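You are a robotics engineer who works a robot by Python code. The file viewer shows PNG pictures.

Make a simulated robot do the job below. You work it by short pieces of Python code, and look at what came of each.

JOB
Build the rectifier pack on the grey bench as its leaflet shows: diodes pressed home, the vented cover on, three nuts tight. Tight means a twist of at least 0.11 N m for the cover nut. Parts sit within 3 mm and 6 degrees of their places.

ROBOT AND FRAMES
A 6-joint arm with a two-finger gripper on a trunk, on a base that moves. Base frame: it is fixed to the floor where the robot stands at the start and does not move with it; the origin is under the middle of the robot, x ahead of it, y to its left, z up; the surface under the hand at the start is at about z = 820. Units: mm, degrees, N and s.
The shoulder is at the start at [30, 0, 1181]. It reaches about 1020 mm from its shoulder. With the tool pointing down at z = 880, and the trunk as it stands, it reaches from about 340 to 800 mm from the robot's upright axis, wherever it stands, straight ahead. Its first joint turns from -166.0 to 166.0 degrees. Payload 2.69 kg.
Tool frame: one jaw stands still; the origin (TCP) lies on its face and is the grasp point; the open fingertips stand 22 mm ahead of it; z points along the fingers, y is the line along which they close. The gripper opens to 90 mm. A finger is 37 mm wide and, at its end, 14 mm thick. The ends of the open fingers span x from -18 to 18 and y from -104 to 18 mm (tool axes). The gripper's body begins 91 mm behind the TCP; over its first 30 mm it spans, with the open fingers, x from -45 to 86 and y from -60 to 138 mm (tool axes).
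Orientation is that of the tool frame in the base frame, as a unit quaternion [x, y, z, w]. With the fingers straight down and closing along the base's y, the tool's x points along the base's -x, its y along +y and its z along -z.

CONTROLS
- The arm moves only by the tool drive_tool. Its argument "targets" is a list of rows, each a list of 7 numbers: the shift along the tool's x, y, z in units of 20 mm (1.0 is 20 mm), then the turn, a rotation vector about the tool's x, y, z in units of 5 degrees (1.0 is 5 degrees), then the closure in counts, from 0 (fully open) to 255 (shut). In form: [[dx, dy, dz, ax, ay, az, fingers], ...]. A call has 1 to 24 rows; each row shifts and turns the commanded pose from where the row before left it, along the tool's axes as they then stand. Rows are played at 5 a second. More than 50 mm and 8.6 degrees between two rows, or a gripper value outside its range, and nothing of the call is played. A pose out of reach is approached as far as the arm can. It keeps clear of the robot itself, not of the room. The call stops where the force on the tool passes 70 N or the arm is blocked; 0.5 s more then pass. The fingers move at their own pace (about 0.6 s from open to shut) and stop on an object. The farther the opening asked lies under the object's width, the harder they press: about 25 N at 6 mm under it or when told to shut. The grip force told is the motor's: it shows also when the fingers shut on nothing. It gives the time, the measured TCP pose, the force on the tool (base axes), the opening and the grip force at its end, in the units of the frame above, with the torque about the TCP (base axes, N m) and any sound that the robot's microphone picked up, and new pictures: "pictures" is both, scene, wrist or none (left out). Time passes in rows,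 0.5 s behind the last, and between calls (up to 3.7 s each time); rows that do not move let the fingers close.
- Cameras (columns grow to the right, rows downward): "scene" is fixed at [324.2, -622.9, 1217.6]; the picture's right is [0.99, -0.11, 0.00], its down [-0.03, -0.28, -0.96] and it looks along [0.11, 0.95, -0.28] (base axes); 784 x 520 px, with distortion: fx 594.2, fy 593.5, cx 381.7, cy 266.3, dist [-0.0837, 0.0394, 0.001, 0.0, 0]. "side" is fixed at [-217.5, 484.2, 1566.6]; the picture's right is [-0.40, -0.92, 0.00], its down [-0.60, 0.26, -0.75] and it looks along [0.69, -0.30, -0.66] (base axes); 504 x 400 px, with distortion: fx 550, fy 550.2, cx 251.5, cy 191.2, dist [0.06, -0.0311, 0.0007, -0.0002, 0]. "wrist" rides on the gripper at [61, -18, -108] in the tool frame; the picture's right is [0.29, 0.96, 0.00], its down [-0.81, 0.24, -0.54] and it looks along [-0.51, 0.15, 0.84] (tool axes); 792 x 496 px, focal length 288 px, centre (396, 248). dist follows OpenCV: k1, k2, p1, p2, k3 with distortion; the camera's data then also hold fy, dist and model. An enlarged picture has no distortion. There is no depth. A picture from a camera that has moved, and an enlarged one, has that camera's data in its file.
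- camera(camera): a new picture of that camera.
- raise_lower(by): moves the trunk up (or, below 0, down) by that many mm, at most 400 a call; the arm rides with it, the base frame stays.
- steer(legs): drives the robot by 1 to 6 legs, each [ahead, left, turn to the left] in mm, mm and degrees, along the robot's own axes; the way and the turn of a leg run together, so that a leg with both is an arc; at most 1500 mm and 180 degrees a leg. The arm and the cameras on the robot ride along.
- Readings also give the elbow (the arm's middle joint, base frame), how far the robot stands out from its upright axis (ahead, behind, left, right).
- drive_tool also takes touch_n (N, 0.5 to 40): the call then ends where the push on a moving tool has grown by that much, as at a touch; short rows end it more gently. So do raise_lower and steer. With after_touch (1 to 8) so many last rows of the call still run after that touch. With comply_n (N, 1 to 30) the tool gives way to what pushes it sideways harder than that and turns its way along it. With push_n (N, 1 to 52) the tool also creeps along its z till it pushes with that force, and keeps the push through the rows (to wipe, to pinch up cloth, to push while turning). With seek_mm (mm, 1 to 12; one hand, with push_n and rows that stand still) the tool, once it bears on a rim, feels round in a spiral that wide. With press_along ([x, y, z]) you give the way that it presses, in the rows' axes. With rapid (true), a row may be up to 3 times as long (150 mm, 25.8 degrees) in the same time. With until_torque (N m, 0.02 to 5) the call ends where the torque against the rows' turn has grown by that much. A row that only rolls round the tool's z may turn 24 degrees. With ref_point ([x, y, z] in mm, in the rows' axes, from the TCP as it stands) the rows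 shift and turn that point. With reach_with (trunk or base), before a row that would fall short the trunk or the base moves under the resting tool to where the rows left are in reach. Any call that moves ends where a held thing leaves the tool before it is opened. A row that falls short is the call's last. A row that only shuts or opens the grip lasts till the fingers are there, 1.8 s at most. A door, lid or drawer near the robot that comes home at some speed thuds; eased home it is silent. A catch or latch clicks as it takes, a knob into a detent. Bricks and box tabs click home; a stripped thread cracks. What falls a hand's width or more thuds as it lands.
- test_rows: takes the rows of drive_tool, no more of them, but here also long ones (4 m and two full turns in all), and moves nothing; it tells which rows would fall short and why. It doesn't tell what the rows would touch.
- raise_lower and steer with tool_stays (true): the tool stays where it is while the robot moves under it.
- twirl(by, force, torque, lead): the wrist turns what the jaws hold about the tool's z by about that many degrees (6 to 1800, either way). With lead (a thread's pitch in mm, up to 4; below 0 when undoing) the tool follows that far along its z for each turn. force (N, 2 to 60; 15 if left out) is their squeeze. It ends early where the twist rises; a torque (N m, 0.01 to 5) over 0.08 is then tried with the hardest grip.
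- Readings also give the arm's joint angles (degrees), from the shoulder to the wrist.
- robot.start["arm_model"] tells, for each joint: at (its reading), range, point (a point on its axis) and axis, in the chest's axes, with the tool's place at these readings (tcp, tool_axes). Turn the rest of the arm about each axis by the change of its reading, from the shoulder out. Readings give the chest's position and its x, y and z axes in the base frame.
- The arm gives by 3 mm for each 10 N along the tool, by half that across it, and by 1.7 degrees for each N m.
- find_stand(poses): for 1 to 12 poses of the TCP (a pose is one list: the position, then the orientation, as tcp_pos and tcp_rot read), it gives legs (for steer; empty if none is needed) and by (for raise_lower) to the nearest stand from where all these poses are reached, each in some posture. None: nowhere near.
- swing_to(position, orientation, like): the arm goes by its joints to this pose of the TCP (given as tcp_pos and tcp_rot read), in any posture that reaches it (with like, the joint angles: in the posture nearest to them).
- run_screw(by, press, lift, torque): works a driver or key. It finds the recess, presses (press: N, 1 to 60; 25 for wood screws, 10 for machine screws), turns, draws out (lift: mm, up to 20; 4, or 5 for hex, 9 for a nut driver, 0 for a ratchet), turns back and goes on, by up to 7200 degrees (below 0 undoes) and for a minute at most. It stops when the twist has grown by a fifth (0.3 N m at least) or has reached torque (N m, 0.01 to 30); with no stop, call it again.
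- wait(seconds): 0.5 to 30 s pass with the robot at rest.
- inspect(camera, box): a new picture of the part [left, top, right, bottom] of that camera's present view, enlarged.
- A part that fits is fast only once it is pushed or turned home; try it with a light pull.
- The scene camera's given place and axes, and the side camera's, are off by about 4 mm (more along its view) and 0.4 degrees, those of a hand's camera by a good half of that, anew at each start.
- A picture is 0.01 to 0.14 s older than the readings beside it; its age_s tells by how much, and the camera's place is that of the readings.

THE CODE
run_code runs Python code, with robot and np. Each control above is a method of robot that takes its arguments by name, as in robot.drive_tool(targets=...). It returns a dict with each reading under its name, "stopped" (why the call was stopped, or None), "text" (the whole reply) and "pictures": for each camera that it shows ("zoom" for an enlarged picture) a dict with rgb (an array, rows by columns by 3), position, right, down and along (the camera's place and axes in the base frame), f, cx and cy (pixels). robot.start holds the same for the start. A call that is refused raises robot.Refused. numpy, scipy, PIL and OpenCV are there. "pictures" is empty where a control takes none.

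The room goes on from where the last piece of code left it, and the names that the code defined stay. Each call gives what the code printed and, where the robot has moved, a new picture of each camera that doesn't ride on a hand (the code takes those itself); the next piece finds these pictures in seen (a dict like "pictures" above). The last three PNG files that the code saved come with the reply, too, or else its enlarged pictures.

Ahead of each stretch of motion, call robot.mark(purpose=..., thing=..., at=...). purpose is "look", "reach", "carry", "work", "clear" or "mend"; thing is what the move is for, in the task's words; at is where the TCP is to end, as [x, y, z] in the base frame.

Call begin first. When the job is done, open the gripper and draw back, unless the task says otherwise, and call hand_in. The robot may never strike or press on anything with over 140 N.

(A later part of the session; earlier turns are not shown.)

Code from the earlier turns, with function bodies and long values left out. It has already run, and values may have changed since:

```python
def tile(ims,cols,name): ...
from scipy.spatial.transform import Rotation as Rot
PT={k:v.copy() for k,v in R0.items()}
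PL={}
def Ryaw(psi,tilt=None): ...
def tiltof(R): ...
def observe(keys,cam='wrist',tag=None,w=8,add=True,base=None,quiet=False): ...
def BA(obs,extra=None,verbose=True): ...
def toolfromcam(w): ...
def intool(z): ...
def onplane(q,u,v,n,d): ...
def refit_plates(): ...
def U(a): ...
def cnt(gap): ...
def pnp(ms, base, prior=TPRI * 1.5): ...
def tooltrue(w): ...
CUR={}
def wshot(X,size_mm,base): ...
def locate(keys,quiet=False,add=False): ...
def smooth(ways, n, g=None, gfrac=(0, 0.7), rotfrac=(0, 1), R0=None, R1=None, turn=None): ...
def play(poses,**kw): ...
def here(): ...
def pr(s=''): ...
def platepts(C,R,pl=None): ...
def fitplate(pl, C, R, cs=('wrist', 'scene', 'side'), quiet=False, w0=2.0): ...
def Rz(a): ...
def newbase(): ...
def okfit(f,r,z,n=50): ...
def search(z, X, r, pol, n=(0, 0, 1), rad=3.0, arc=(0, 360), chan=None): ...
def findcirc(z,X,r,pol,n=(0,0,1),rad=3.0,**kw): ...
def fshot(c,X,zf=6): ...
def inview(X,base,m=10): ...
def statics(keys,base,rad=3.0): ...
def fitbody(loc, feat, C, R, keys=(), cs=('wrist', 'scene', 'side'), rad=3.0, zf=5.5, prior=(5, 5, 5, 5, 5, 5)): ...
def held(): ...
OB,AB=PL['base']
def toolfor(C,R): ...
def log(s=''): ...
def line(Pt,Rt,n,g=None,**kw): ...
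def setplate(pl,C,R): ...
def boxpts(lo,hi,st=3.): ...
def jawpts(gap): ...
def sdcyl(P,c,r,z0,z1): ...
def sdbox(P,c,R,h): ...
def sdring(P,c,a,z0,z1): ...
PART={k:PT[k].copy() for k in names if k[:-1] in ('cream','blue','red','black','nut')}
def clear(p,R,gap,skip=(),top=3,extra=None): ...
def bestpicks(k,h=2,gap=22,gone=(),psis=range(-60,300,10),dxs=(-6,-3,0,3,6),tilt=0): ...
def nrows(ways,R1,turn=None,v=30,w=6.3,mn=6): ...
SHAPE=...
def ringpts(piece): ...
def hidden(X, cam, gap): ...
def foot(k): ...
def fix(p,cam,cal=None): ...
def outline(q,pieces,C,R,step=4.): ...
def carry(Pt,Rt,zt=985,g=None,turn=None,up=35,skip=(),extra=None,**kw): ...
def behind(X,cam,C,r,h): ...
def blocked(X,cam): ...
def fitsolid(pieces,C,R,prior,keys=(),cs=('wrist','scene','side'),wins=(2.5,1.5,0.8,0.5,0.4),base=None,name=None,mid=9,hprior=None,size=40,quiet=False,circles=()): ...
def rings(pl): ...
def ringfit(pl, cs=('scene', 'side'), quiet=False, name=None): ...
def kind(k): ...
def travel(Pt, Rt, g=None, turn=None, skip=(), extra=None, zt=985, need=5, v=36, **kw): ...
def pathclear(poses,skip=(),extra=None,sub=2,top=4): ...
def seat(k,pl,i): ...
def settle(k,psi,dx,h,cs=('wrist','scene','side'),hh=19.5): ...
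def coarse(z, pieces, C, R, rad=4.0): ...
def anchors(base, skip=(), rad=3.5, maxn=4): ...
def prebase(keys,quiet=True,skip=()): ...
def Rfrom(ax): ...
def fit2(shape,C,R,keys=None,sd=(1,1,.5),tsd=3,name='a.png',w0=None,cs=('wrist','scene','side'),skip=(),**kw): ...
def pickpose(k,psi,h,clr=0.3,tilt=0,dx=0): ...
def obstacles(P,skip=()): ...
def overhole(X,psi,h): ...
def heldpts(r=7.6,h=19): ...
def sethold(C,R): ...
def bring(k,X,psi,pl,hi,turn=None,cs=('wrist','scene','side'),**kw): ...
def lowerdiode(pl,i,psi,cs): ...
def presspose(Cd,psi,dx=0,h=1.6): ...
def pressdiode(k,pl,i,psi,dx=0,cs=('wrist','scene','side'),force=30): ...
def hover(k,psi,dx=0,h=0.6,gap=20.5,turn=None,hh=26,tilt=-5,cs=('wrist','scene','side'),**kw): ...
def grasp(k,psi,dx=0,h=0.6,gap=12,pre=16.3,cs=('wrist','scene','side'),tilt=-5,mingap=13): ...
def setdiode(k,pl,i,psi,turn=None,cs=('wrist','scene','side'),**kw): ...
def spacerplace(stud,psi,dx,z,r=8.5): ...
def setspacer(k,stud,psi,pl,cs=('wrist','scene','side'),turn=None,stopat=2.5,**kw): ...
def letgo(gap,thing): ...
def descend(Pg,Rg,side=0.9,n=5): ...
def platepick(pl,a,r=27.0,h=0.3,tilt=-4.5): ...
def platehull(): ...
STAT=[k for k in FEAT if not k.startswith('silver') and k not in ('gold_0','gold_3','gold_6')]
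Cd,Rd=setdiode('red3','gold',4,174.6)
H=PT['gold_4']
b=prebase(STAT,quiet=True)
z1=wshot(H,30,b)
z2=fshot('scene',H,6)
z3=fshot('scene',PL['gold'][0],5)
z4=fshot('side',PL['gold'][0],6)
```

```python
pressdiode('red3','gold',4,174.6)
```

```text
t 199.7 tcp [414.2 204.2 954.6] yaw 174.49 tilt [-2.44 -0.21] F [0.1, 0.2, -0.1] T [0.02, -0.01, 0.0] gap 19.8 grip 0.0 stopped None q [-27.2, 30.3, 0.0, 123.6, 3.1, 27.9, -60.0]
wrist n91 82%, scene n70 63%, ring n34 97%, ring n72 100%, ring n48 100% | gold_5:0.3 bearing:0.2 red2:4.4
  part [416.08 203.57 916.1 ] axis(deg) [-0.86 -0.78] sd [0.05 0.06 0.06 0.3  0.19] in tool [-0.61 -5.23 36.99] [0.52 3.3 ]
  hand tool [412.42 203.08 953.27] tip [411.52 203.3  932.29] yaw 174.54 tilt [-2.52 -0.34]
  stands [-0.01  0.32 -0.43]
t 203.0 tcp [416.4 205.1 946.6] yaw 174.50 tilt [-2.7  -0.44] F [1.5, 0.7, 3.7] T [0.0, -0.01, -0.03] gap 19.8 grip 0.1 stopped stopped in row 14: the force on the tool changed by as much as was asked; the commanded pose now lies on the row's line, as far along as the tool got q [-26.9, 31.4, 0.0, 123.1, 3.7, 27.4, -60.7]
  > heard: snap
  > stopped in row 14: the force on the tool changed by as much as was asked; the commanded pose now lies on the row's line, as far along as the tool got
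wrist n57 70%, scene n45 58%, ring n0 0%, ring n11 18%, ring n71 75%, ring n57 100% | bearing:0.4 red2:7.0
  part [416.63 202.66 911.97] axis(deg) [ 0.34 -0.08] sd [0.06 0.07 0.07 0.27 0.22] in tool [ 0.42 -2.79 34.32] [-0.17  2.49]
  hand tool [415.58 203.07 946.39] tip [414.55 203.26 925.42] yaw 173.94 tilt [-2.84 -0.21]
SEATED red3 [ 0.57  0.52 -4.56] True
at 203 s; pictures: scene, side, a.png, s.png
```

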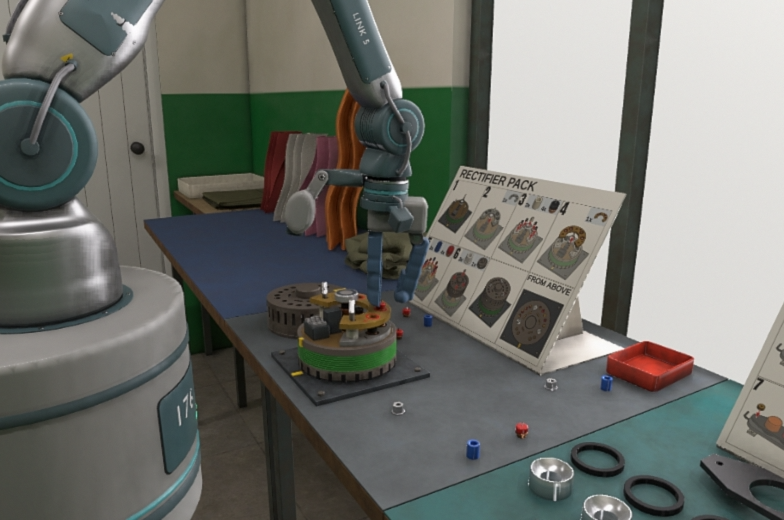

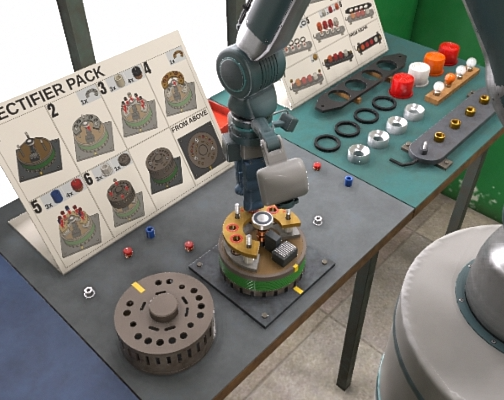

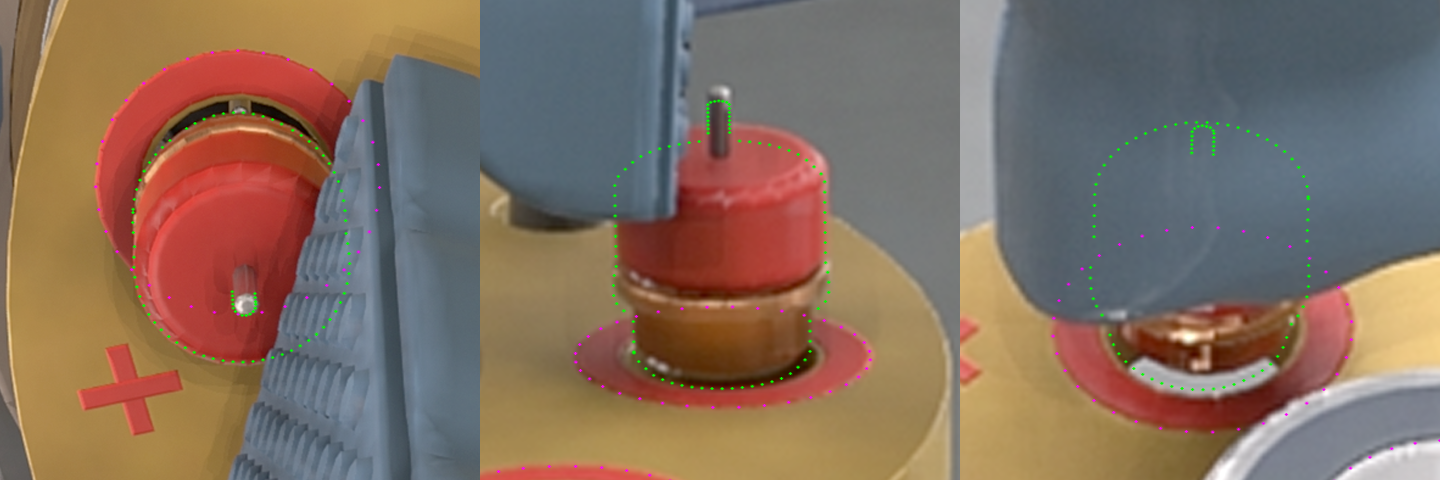

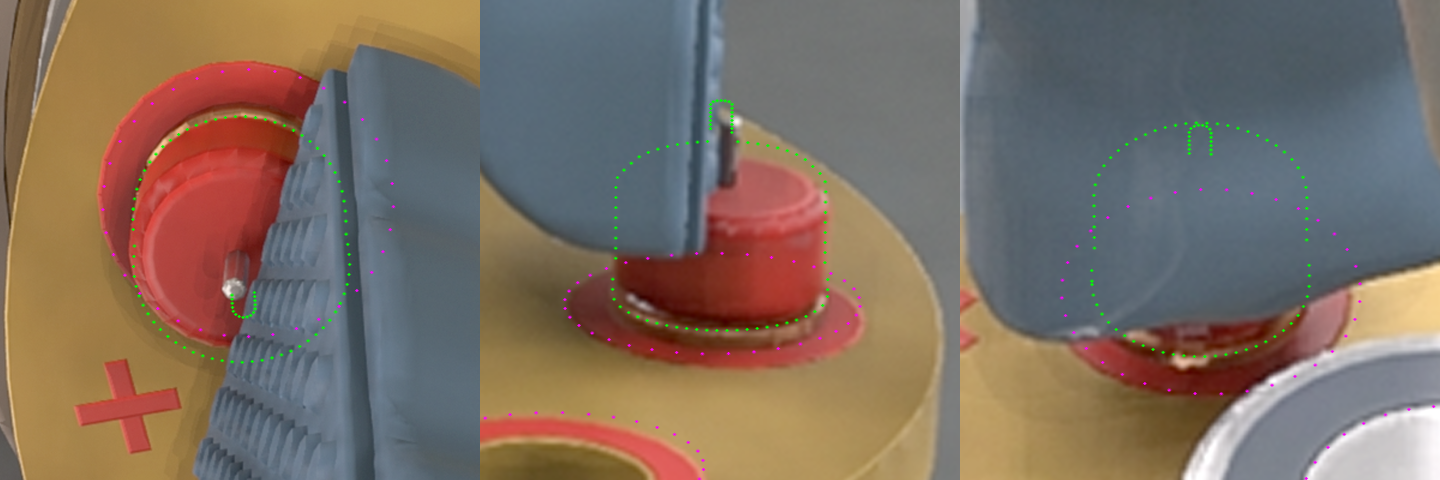

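```python
z3=fshot('scene',PL['gold'][0],5); z4=fshot('side',PL['gold'][0],6)
tile([z3,z4],2,'a.png'); print(PL['gold'])
```

```text
(array([366.24, 206.38, 916.53]), np.float64(34.134113985304054))
at 203 s; pictures: a.png
```

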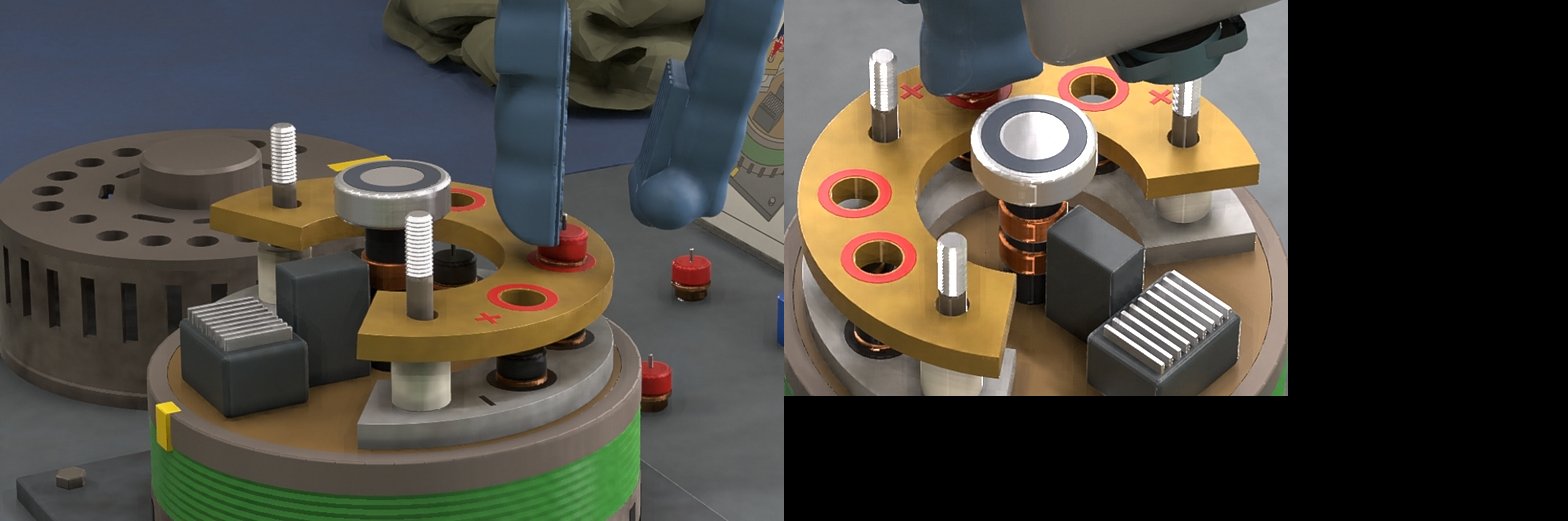

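```python
for psi in range(100,171,10):
    for dx in (0,1.5,3):
        Pg,Rg=pickpose('red2',psi,0.6,dx=dx,tilt=-5); print(psi,dx,clear(Pg,Rg,20.5,('red2',)))
for dx in (-3,0,3):
    Pp,Rp=presspose(PT['gold_5'],134.5,dx); print(dx,clear(Pp-[0,0,5],Rp,20.5,('gold',)))
```

```text
100 0 [(7.1, 'jaw', 'baseplate'), (12.7, 'body', 'gold'), (18.7, 'fix', 'baseplate')]
100 1.5 [(8.5, 'jaw', 'baseplate'), (12.7, 'body', 'gold'), (18.9, 'body', 'studA')]
100 3 [(10.0, 'jaw', 'baseplate'), (12.7, 'body', 'gold'), (19.0, 'body', 'studA')]
110 0 [(6.8, 'body', 'studA'), (10.6, 'jaw', 'baseplate'), (12.7, 'body', 'gold')]
110 1.5 [(6.9, 'body', 'studA'), (12.1, 'jaw', 'baseplate'), (12.7, 'body', 'gold')]
110 3 [(7.1, 'body', 'studA'), (12.7, 'body', 'gold'), (13.6, 'jaw', 'baseplate')]
120 0 [(-1.3, 'body', 'studA'), (12.7, 'body', 'gold'), (12.9, 'fix', 'baseplate')]
120 1.5 [(-1.6, 'body', 'studA'), (12.7, 'body', 'gold'), (14.4, 'fix', 'baseplate')]
120 3 [(-2.5, 'body', 'studA'), (12.7, 'body', 'gold'), (15.8, 'fix', 'baseplate')]
130 0 [(-1.7, 'body', 'studA'), (8.5, 'fix', 'baseplate'), (12.7, 'body', 'gold')]
130 1.5 [(-0.2, 'body', 'studA'), (9.9, 'fix', 'baseplate'), (12.7, 'body', 'gold')]
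130 3 [(1.3, 'body', 'studA'), (11.4, 'fix', 'baseplate'), (12.7, 'body', 'gold')]
140 0 [(1.7, 'body', 'studA'), (4.9, 'fix', 'baseplate'), (13.2, 'body', 'gold')]
140 1.5 [(3.1, 'body', 'studA'), (6.3, 'fix', 'baseplate'), (13.4, 'body', 'gold')]
140 3 [(4.6, 'body', 'studA'), (7.6, 'fix', 'baseplate'), (13.6, 'body', 'gold')]
150 0 [(1.5, 'body', 'studA'), (2.3, 'fix', 'baseplate'), (15.0, 'body', 'gold')]
150 1.5 [(3.0, 'body', 'studA'), (3.5, 'fix', 'baseplate'), (15.2, 'body', 'gold')]
150 3 [(4.5, 'body', 'studA'), (4.7, 'fix', 'baseplate'), (15.3, 'body', 'gold')]
160 0 [(0.6, 'fix', 'baseplate'), (12.4, 'body', 'studA'), (16.4, 'body', 'gold')]
160 1.5 [(1.7, 'fix', 'baseplate'), (12.7, 'body', 'studA'), (16.5, 'body', 'gold')]
160 3 [(2.7, 'fix', 'baseplate'), (13.2, 'body', 'studA'), (16.7, 'body', 'gold')]
170 0 [(0.0, 'fix', 'baseplate'), (19.0, 'body', 'gold'), (27.0, 'body', 'red3')]
170 1.5 [(0.8, 'fix', 'baseplate'), (19.3, 'body', 'gold'), (27.2, 'body', 'studA')]
170 3 [(1.6, 'fix', 'baseplate'), (19.7, 'body', 'gold'), (27.2, 'body', 'studA')]
-3 [(5.6, 'fix', 'studB'), (9.2, 'fix', 'red3'), (9.9, 'fix', 'bearing')]
0 [(6.4, 'fix', 'red3'), (8.6, 'fix', 'studB'), (9.9, 'fix', 'bearing')]
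3 [(3.7, 'fix', 'red3'), (9.9, 'fix', 'bearing'), (11.6, 'fix', 'studB')]
at 203 s; pictures: none, as the robot has not moved
```

```python
hover('red2',106,dx=0)
ringfit('gold',name='b.png')
```

```text
at pick [(9.1, 'jaw', 'baseplate'), (11.9, 'body', 'studA'), (12.7, 'body', 'gold')]
14 rows (1, 0) [(-0.2, 0, 'fix', 'red3'), (5.2, 2, 'fix', 'studA'), (11.7, 0, 'fix', 'bearing'), (11.8, 13, 'fix', 'red2')]
t 206.3 tcp [454.1 321.4 866.5] yaw 106.47 tilt [-4.81 -0.35] F [-0.2, 0.3, 0.8] T [0.0, 0.0, 0.01] gap 19.8 grip 0.1 stopped None q [-35.1, 47.3, 0.0, 107.5, 11.0, 23.7, 8.6]
wrist n135 84%, scene n36 83%, side n38 53% | 
  part [459.13 311.   820.81] axis(deg) [-0.01 -0.  ] sd [0.04 0.05 0.03 0.05 0.05] in tool [ -0.58 -13.85  43.46] [-0.24  4.76]
  hand tool [455.48 320.55 865.26] tip [455.07 322.25 844.33] yaw 106.58 tilt [-4.76 -0.25]
  moved [-0.04 -0.02 -0.02] off aim [-1.17  0.74 -2.96]
gold moved [-0.22  1.24 -0.64] now off the base [ -0.09   0.1  -30.63] -0.14 [161, 250] inliers 0.77 sd [0.02 0.02 0.02]
at 206 s; pictures: scene, side, a.png, b.png
```

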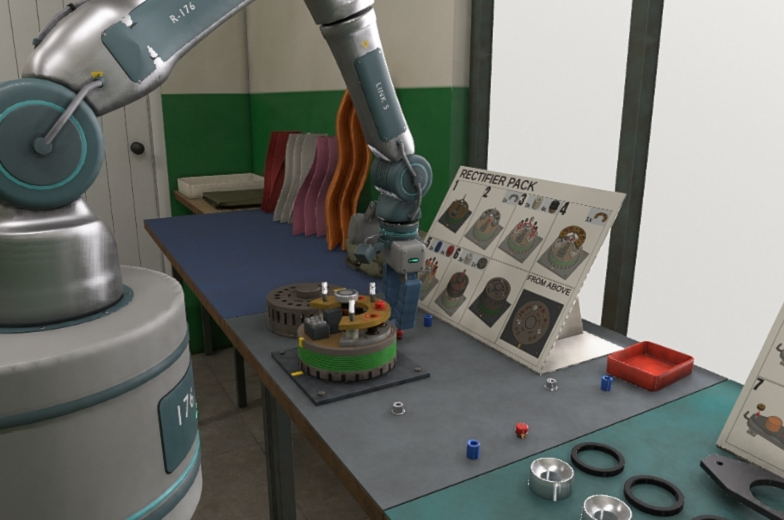

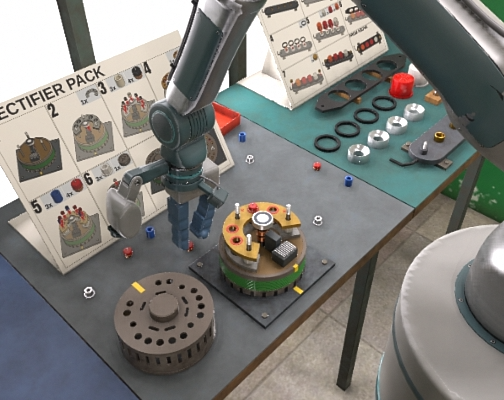

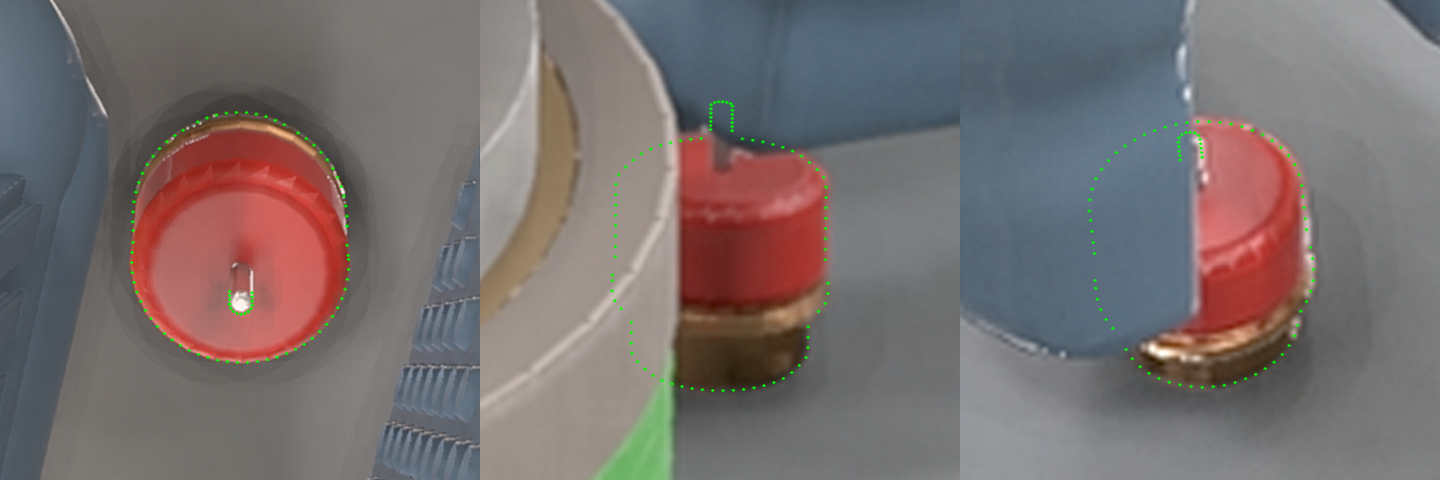

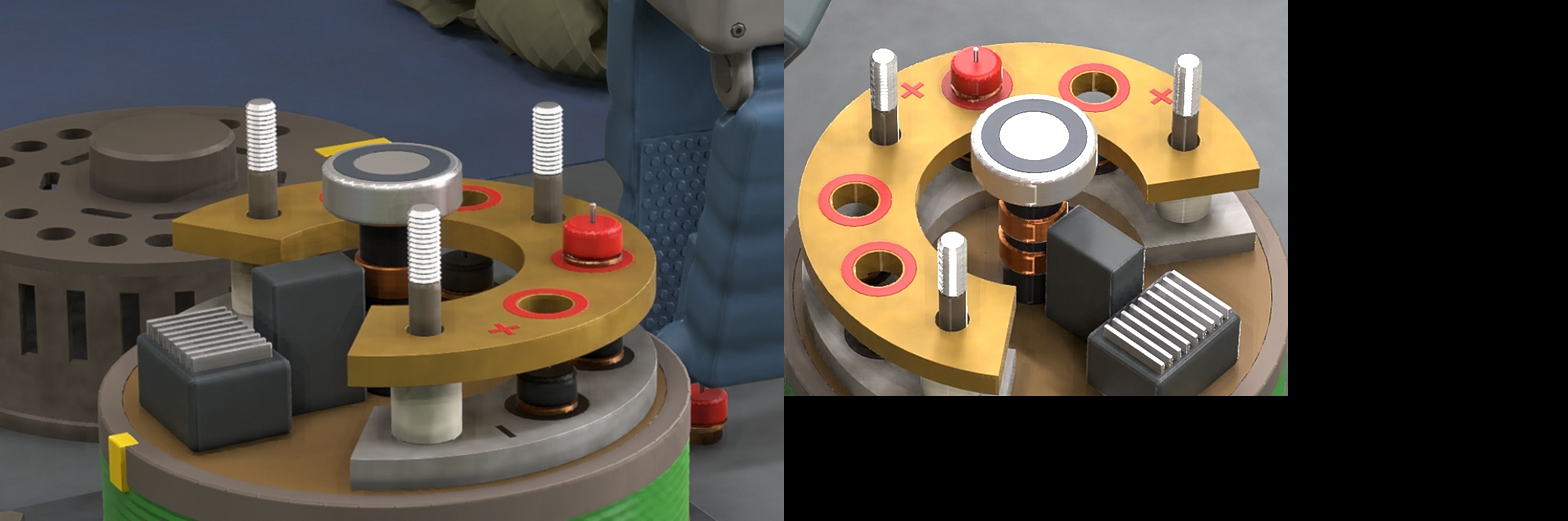

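```python
PART['red3'][:2]=PT['gold_4'][:2]
C,R=grasp('red2',106,dx=0)
```

```text
t 207.9 tcp [456.1 320.6 843.7] yaw 106.01 tilt [-4.72 -0.2 ] F [-0.6, 0.9, 0.2] T [0.01, 0.04, 0.0] gap 19.8 grip 0.1 stopped None q [-35.0, 50.2, 0.0, 106.5, 11.9, 21.8, 8.1]
wrist n133 79%, side n23 91% | 
  part [459.13 310.88 820.83] axis(deg) [-0.06 -0.04] sd [0.09 0.05 0.05 0.1  0.1 ] in tool [  0.13 -11.37  20.82] [-0.14  4.67]
  hand tool [456.52 320.14 842.51] tip [456.12 321.81 821.58] yaw 106.08 tilt [-4.69 -0.21]
  to go (tool) [ 0.06 -1.24  0.28]
t 208.9 tcp [455.9 317.9 843.5] yaw 106.11 tilt [-4.86  0.01] F [-0.2, -0.4, 0.1] T [-0.03, 0.01, -0.01] gap 13.3 grip 9.7 stopped None q [-34.7, 50.1, 0.0, 106.7, 12.5, 21.8, 7.2]
  > mean force: [-0.2, 0.15, 0.56]
wrist n95 91%, side n12 67% | 
  part [459.1  310.02 820.84] axis(deg) [-1.91  0.43] sd [0.18 0.12 0.1  0.35 0.36] in tool [  0.06 -10.07  21.37] [1.51 5.84]
  hand tool [456.81 317.89 842.99] tip [456.39 319.64 822.06] yaw 106.08 tilt [-4.91 -0.2 ]
at 209 s; pictures: scene, side, a.png, b.png
```

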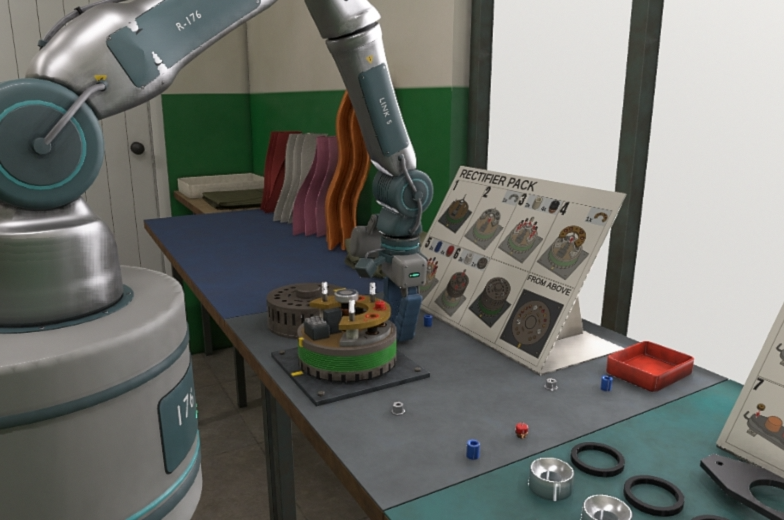

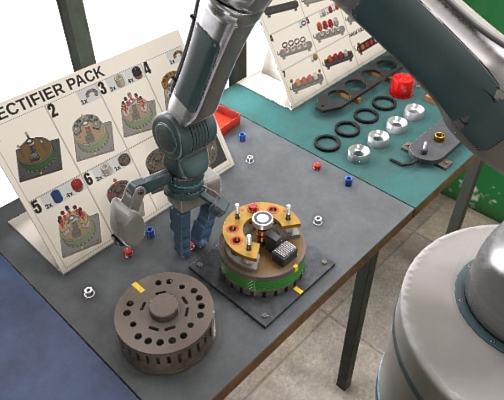

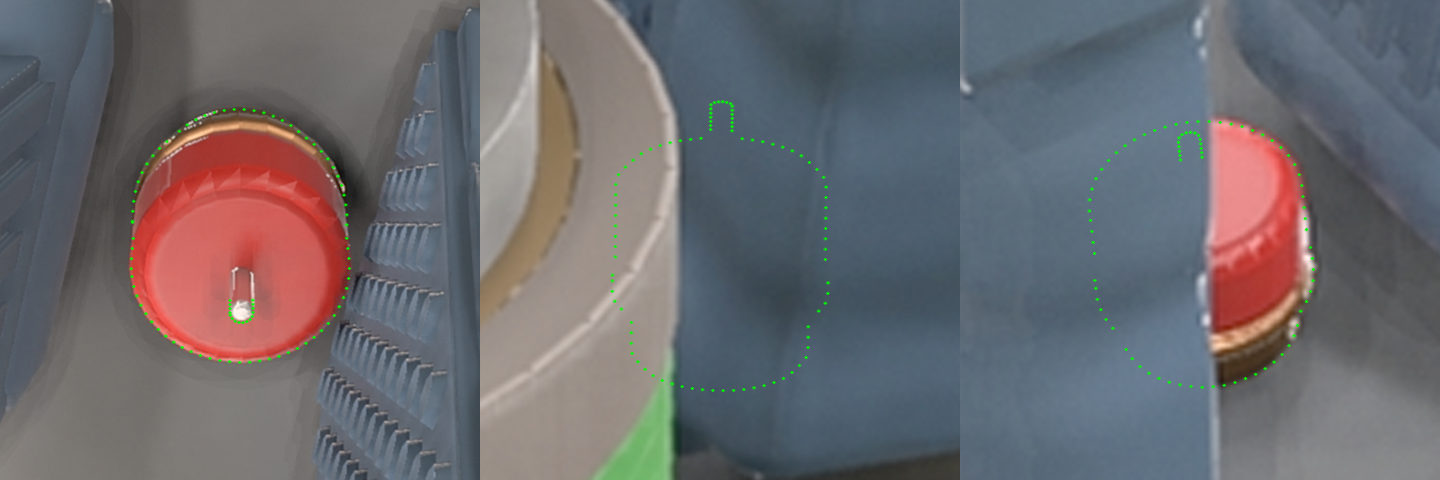

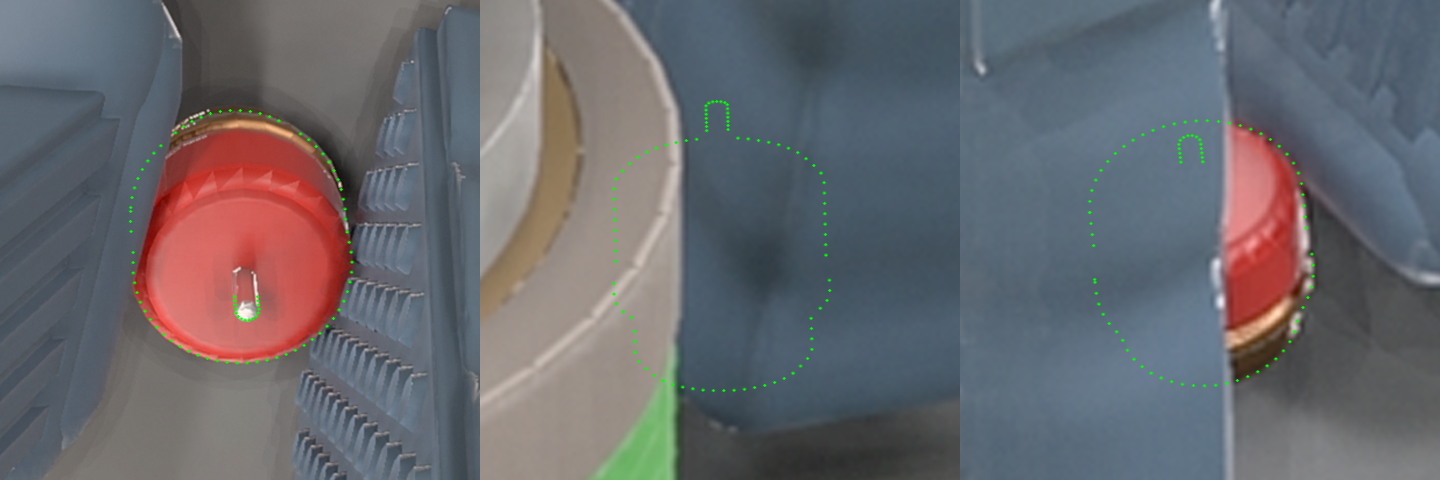

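```python
Cd,Rd=setdiode('red2','gold',5,134.5)
print(Cd-PT['gold_5'])
```

```text
at place [(4.2, 'fix', 'bearing'), (5.8, 'fix', 'red3'), (8.8, 'fix', 'studB')]
10 rows (0.5, 0) [(10.3, 5, 'fix', 'studA'), (11.2, 0, 'body', 'studA'), (11.8, 9, 'fix', 'studB'), (12.2, 0, 'jaw', 'baseplate')]
t 211.4 tcp [396.  177.6 975.6] yaw 134.16 tilt [-6.05  1.5 ] F [-0.2, -0.6, -0.7] T [-0.01, 0.02, -0.05] gap 13.3 grip 9.8 stopped None q [-23.0, 25.7, 0.0, 127.2, 10.1, 31.0, -30.1]
wrist n96 89%, scene n33 85%, ring n66 86%, ring n0 0%, ring n7 86%, ring n32 100%, ring n31 97% | gold_1:0.5 bearing:0.1 cov0:0.2 cov3:0.8 cov6:0.5
  part [399.83 172.17 953.16] axis(deg) [0.7  1.34] sd [0.05 0.08 0.07 0.31 0.25] in tool [  0.3  -10.26  21.69] [0.   6.59]
  hand tool [394.94 178.41 975.81] tip [393.   179.65 954.94] yaw 134.17 tilt [-6.13  1.45]
  error [-1.24  0.21 36.63]
t 212.5 tcp [395.8 178.4 942.2] yaw 134.73 tilt [-6.39  0.47] F [-0.5, 0.1, -0.7] T [0.0, 0.03, 0.0] gap 13.3 grip 10.1 stopped None q [-22.7, 30.0, 0.0, 127.8, 13.5, 25.4, -34.5]
gold moved [0.03 0.   0.04] now off the base [ -0.06   0.11 -30.63] -0.10 [49, 165] inliers 0.87 sd [0.02 0.02 0.02]
wrist n97 87%, scene n35 77%, ring n46 89%, ring n27 100%, ring n22 100%, ring n39 100% | gold_1:0.4 cov0:1.2 cov3:2.4
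  part [400.75 172.84 919.9 ] axis(deg) [0.12 0.64] sd [0.05 0.08 0.07 0.29 0.25] in tool [  0.38 -10.35  21.5 ] [-0.15  6.67]
  hand tool [395.54 178.83 942.41] tip [393.81 180.37 921.54] yaw 134.83 tilt [-6.32  0.39]
  error [-0.37  0.86  3.37]
t 214.3 tcp [397.9 177.9 937.5] yaw 134.73 tilt [-6.24  0.41] F [1.0, 0.3, 4.2] T [0.0, -0.06, -0.01] gap 13.3 grip 9.7 stopped None q [-22.5, 30.6, 0.0, 127.8, 13.6, 24.8, -34.9]
gold moved [ 0.28 -0.5   0.52] now off the base [  0.22  -0.39 -30.63] 0.42 [13, 45] inliers 0.43 sd [0.07 0.06 0.08]
wrist n94 82%, scene n34 85%, ring n5 80%, ring n17 35%, ring n16 100%, ring n41 90% | cov0:4.1 cov3:4.8
  part [401.75 172.37 915.57] axis(deg) [-0.31  0.36] sd [0.05 0.09 0.07 0.31 0.26] in tool [  0.44 -10.31  21.33] [-0.11  6.62]
  hand tool [396.39 178.28 937.89] tip [394.81 179.88 917.01] yaw 135.17 tilt [-6.16 -0.07]
  error [ 0.03  0.57 -0.96]
[ 0.03  0.57 -0.96]
at 214 s; pictures: scene, side, a.png, b.png
```

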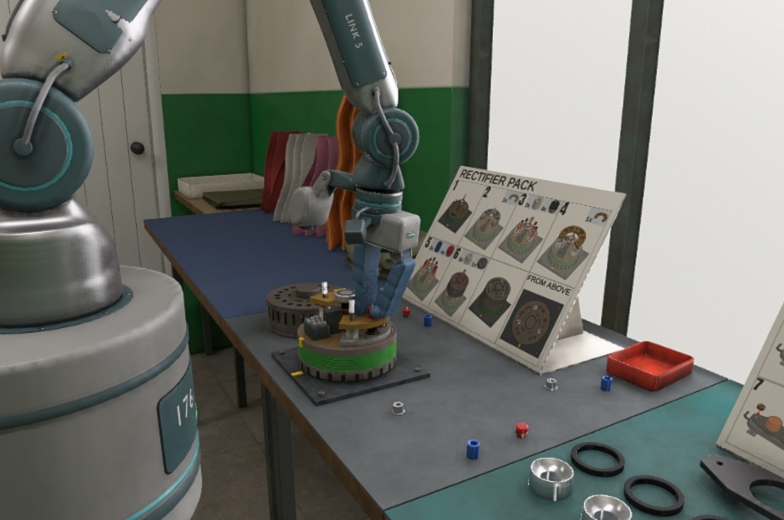

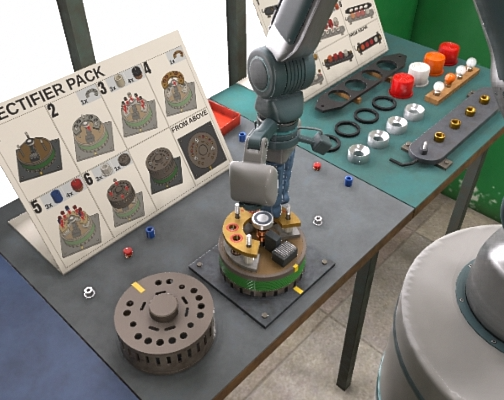

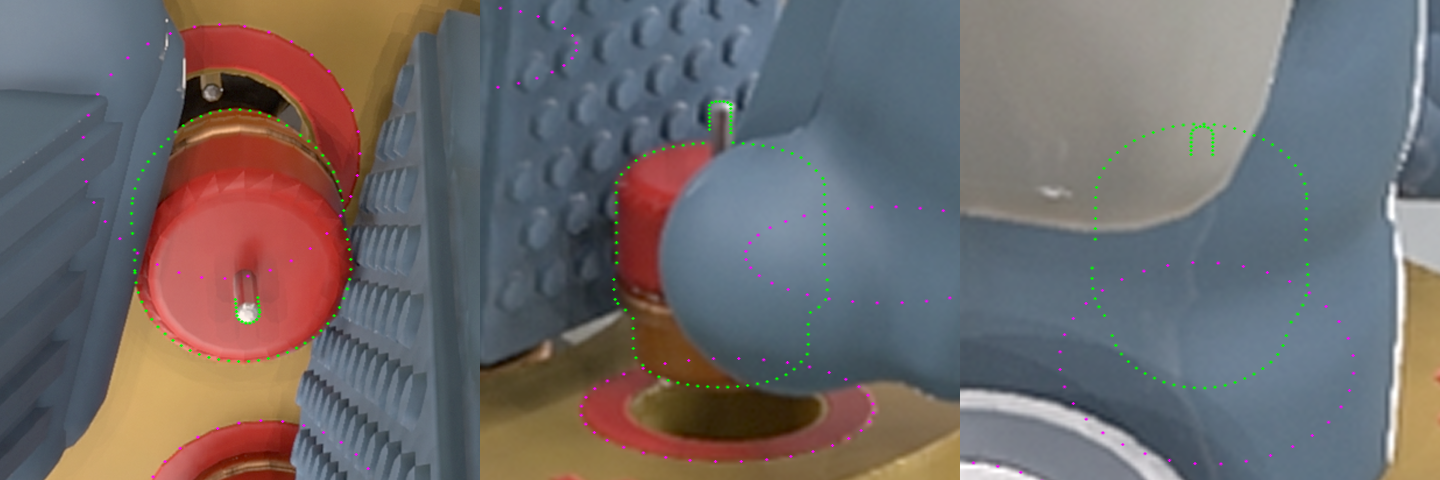

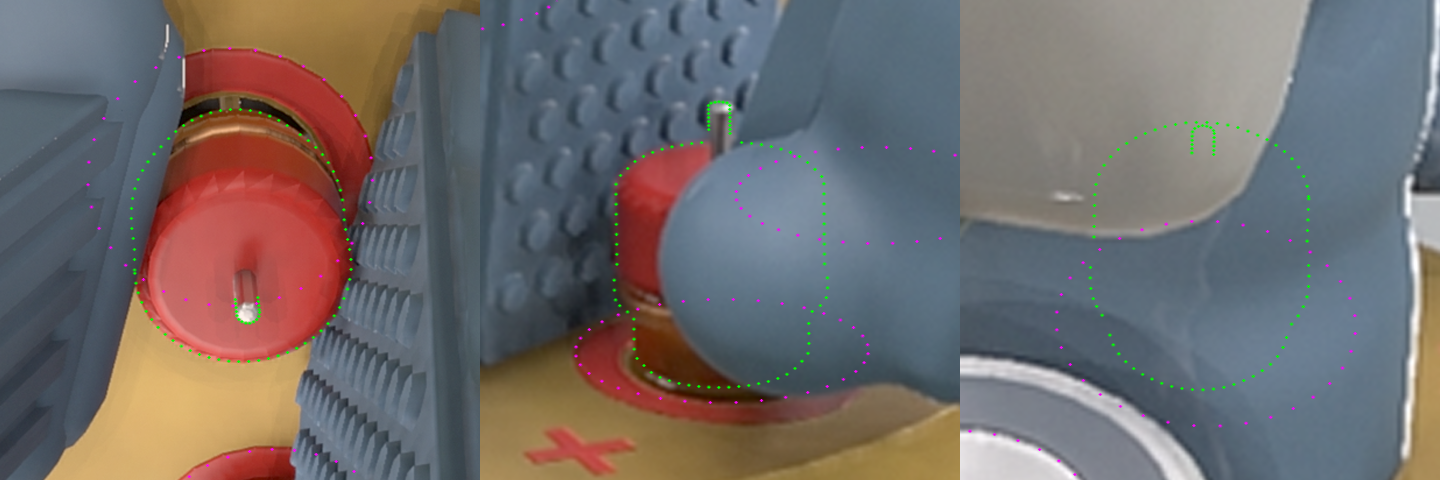

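```python
setplate('gold',np.array([366.4,207.6,916.53]),Rz(AB+0.4)); print(PT['gold_5'])
pressdiode('red2','gold',5,134.5)
```

```text
[401.77 172.26 916.53]
t 216.6 tcp [400.1 172.8 950.6] yaw 133.84 tilt [-2.87  0.08] F [0.3, 0.1, 0.4] T [0.03, -0.02, 0.01] gap 20.0 grip 0.1 stopped None q [-23.5, 28.3, 0.0, 128.7, 6.8, 24.1, -26.6]
wrist n51 71%, scene n50 60%, ring n63 84%, ring n14 100%, ring n20 100%, ring n27 89%, ring n52 100% | gold_1:0.4 bearing:0.1 cov0:0.8 cov3:1.5
  part [401.48 170.72 916.34] axis(deg) [-1.22  0.21] sd [0.06 0.09 0.06 0.34 0.27] in tool [ 0.45 -5.   34.41] [0.8  3.95]
  hand tool [399.61 173.38 950.97] tip [398.84 174.15 929.99] yaw 133.90 tilt [-2.96  0.07]
  stands [-0.04 -0.91 -0.19]
Traceback (most recent call last):
  File "code89", line 2, in <module>
    pressdiode('red2','gold',5,134.5)
    ~~~~~~~~~~^^^^^^^^^^^^^^^^^^^^^^^
  File "code64", line 11, in pressdiode
    assert np.hypot(*e[:2])<0.9 and abs(e[2]+0.5)<1 and np.degrees(np.hypot(*Rd[:2,2]))<5
           ^^^^^^^^^^^^^^^^^^^^^^^^^^^^^^^^^^^^^^^^^^^^^^^^^^^^^^^^^^^^^^^^^^^^^^^^^^^^^^
AssertionError
at 217 s; pictures: scene, side, a.png
```

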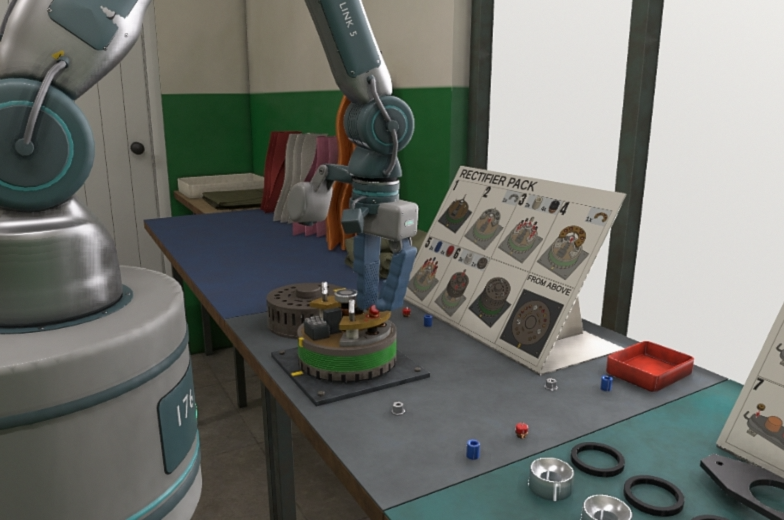

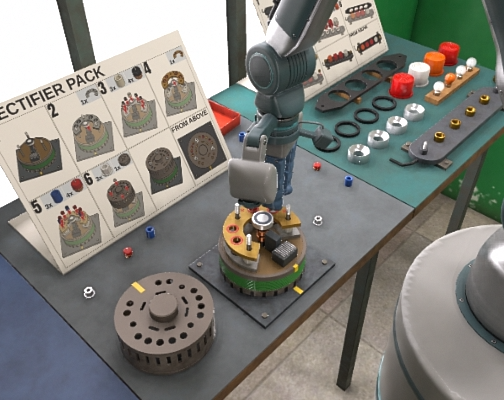

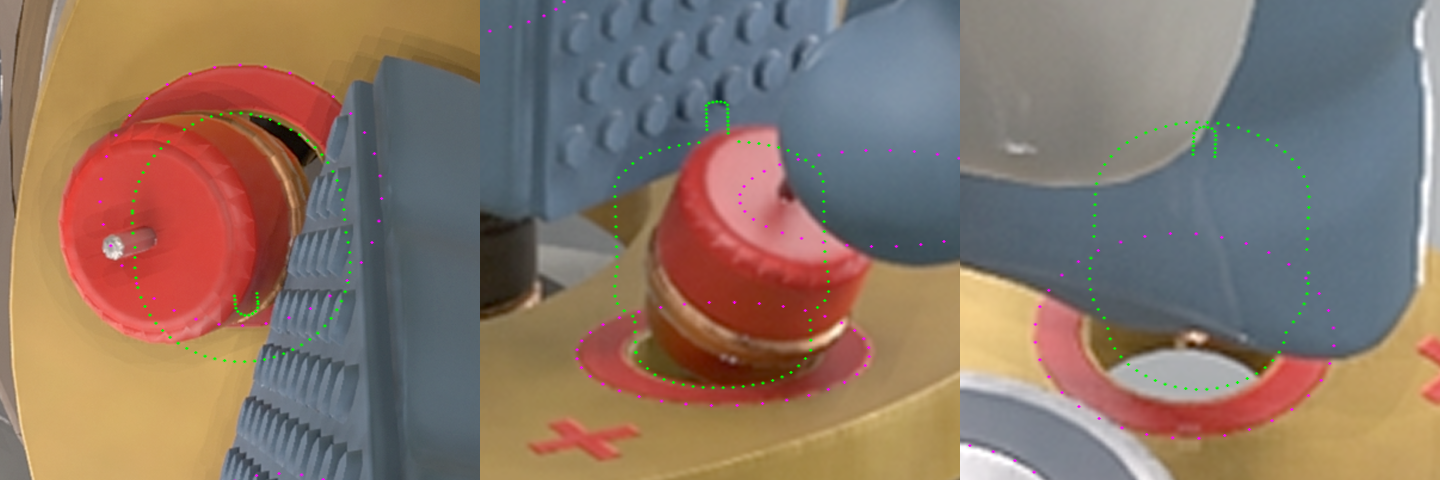

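```python
ringfit('gold'); H=PT['gold_5']; print(H, CUR['p'], tiltof(CUR['R']))
b=prebase(STAT,quiet=True)
z1=wshot(H+[0,0,8],45,b); z2=fshot('scene',H+[0,0,8],6); z4=fshot('side',H,6)
tile([z1,z2,z4],2,'b.png')
for s in SHAPE['diode']: print(np.array(s).shape if not isinstance(s,tuple) else s)
```

```text
gold moved [ 0. -0. -0.] now off the base [  0.24  -0.35 -30.63] 0.09 [62, 169] inliers 0.82 sd [0.02 0.02 0.03]
[401.53 171.63 916.53] [399.61 173.38 950.97] [-2.96  0.07 -0.  ]
(3, 2)
(2, 2)
(3, 2)
(2, 2)
at 217 s; pictures: b.png
```

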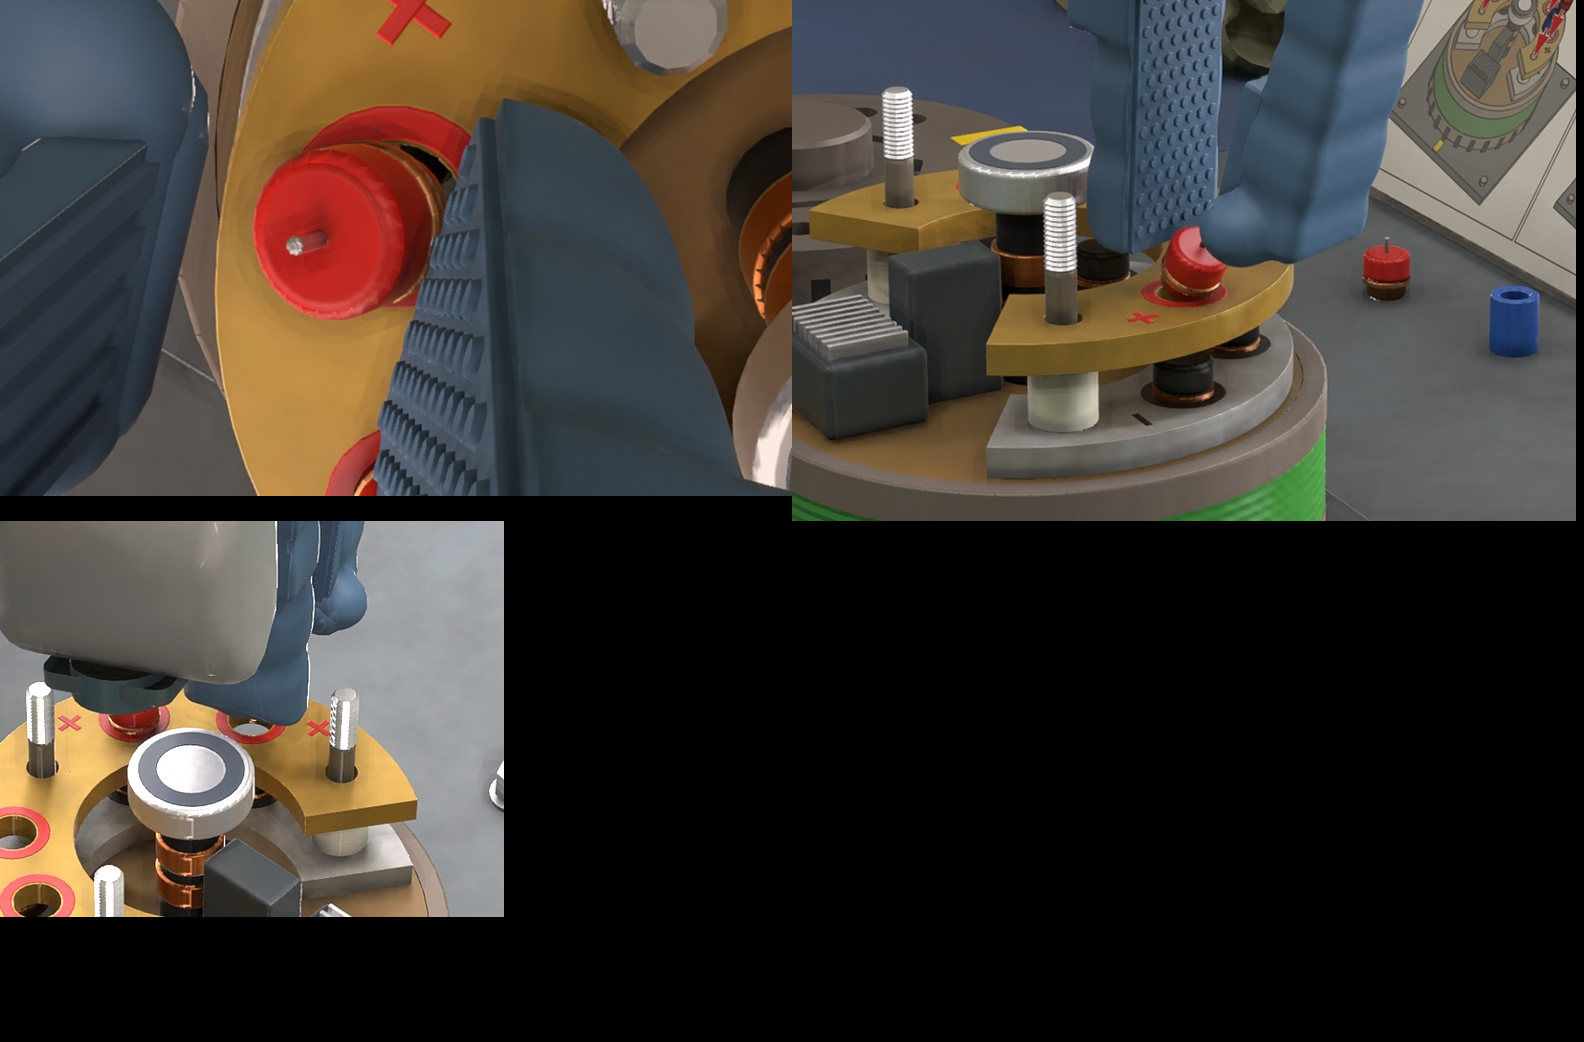

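```python
print(SHAPE['diode'])
y=U(134.5); 
def Rt_(a,b=0):
    ax=np.cross([0,0,1],-y); return Rot.from_rotvec(np.radians(a)*ax+np.radians(b)*y).as_matrix()
res=[]
for a0 in (24,30):
    C,Rd=fit2('diode',H+[0,0,0.3]-0.5*y,Rt_(a0),name='a.png' if a0==24 else 'b.png',circles=rings('gold'),tsd=6,sd=(2,2,2),cs=('wrist','scene'))
    print((C-H)@Ryaw(134.5),np.degrees(np.arcsin(Rd[:,2]@Ryaw(134.5)))); res.append((C,Rd))
```

```text
[[(5.5, 0), (6.2, 0.8), (6.2, 5)], [(7.55, 5.05), (7.55, 6.2)], [(7.35, 6.2), (7.35, 13.2), (6.5, 14.1)], [(0.75, 14), (0.75, 19.1)]]
wrist n91 65%, scene n54 70%, ring n63 86%, ring n14 100%, ring n20 100%, ring n25 92%, ring n52 100% | gold_1:0.4 bearing:0.1 cov0:1.0 cov3:1.9
  part [401.45 170.05 918.1 ] axis(deg) [ 16.47 -17.14] sd [0.06 0.08 0.06 0.39 0.5 ] in tool [ 0.94 -5.34 32.68] [  0.08 -21.07]
  hand tool [399.62 173.37 951.01] tip [398.86 174.13 930.04] yaw 133.92 tilt [-2.94  0.06]
[ 1.16 -1.07 -1.57] [  0.26 -24.51 -65.49]
wrist n103 72%, scene n42 57%, ring n63 84%, ring n14 100%, ring n20 100%, ring n29 83%, ring n52 100% | gold_1:0.5 bearing:0.1 cov0:0.6 cov3:1.3
  part [400.21 170.7  917.29] axis(deg) [ 19.87 -21.39] sd [0.07 0.08 0.06 0.32 0.42] in tool [ 1.38 -4.1  33.48] [  0.56 -26.61]
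  hand tool [399.59 173.39 950.94] tip [398.83 174.15 929.97] yaw 133.89 tilt [-2.96  0.06]
[ 1.59  0.25 -0.76] [  0.82 -30.63 -59.36]
at 217 s; pictures: a.png, b.png
```

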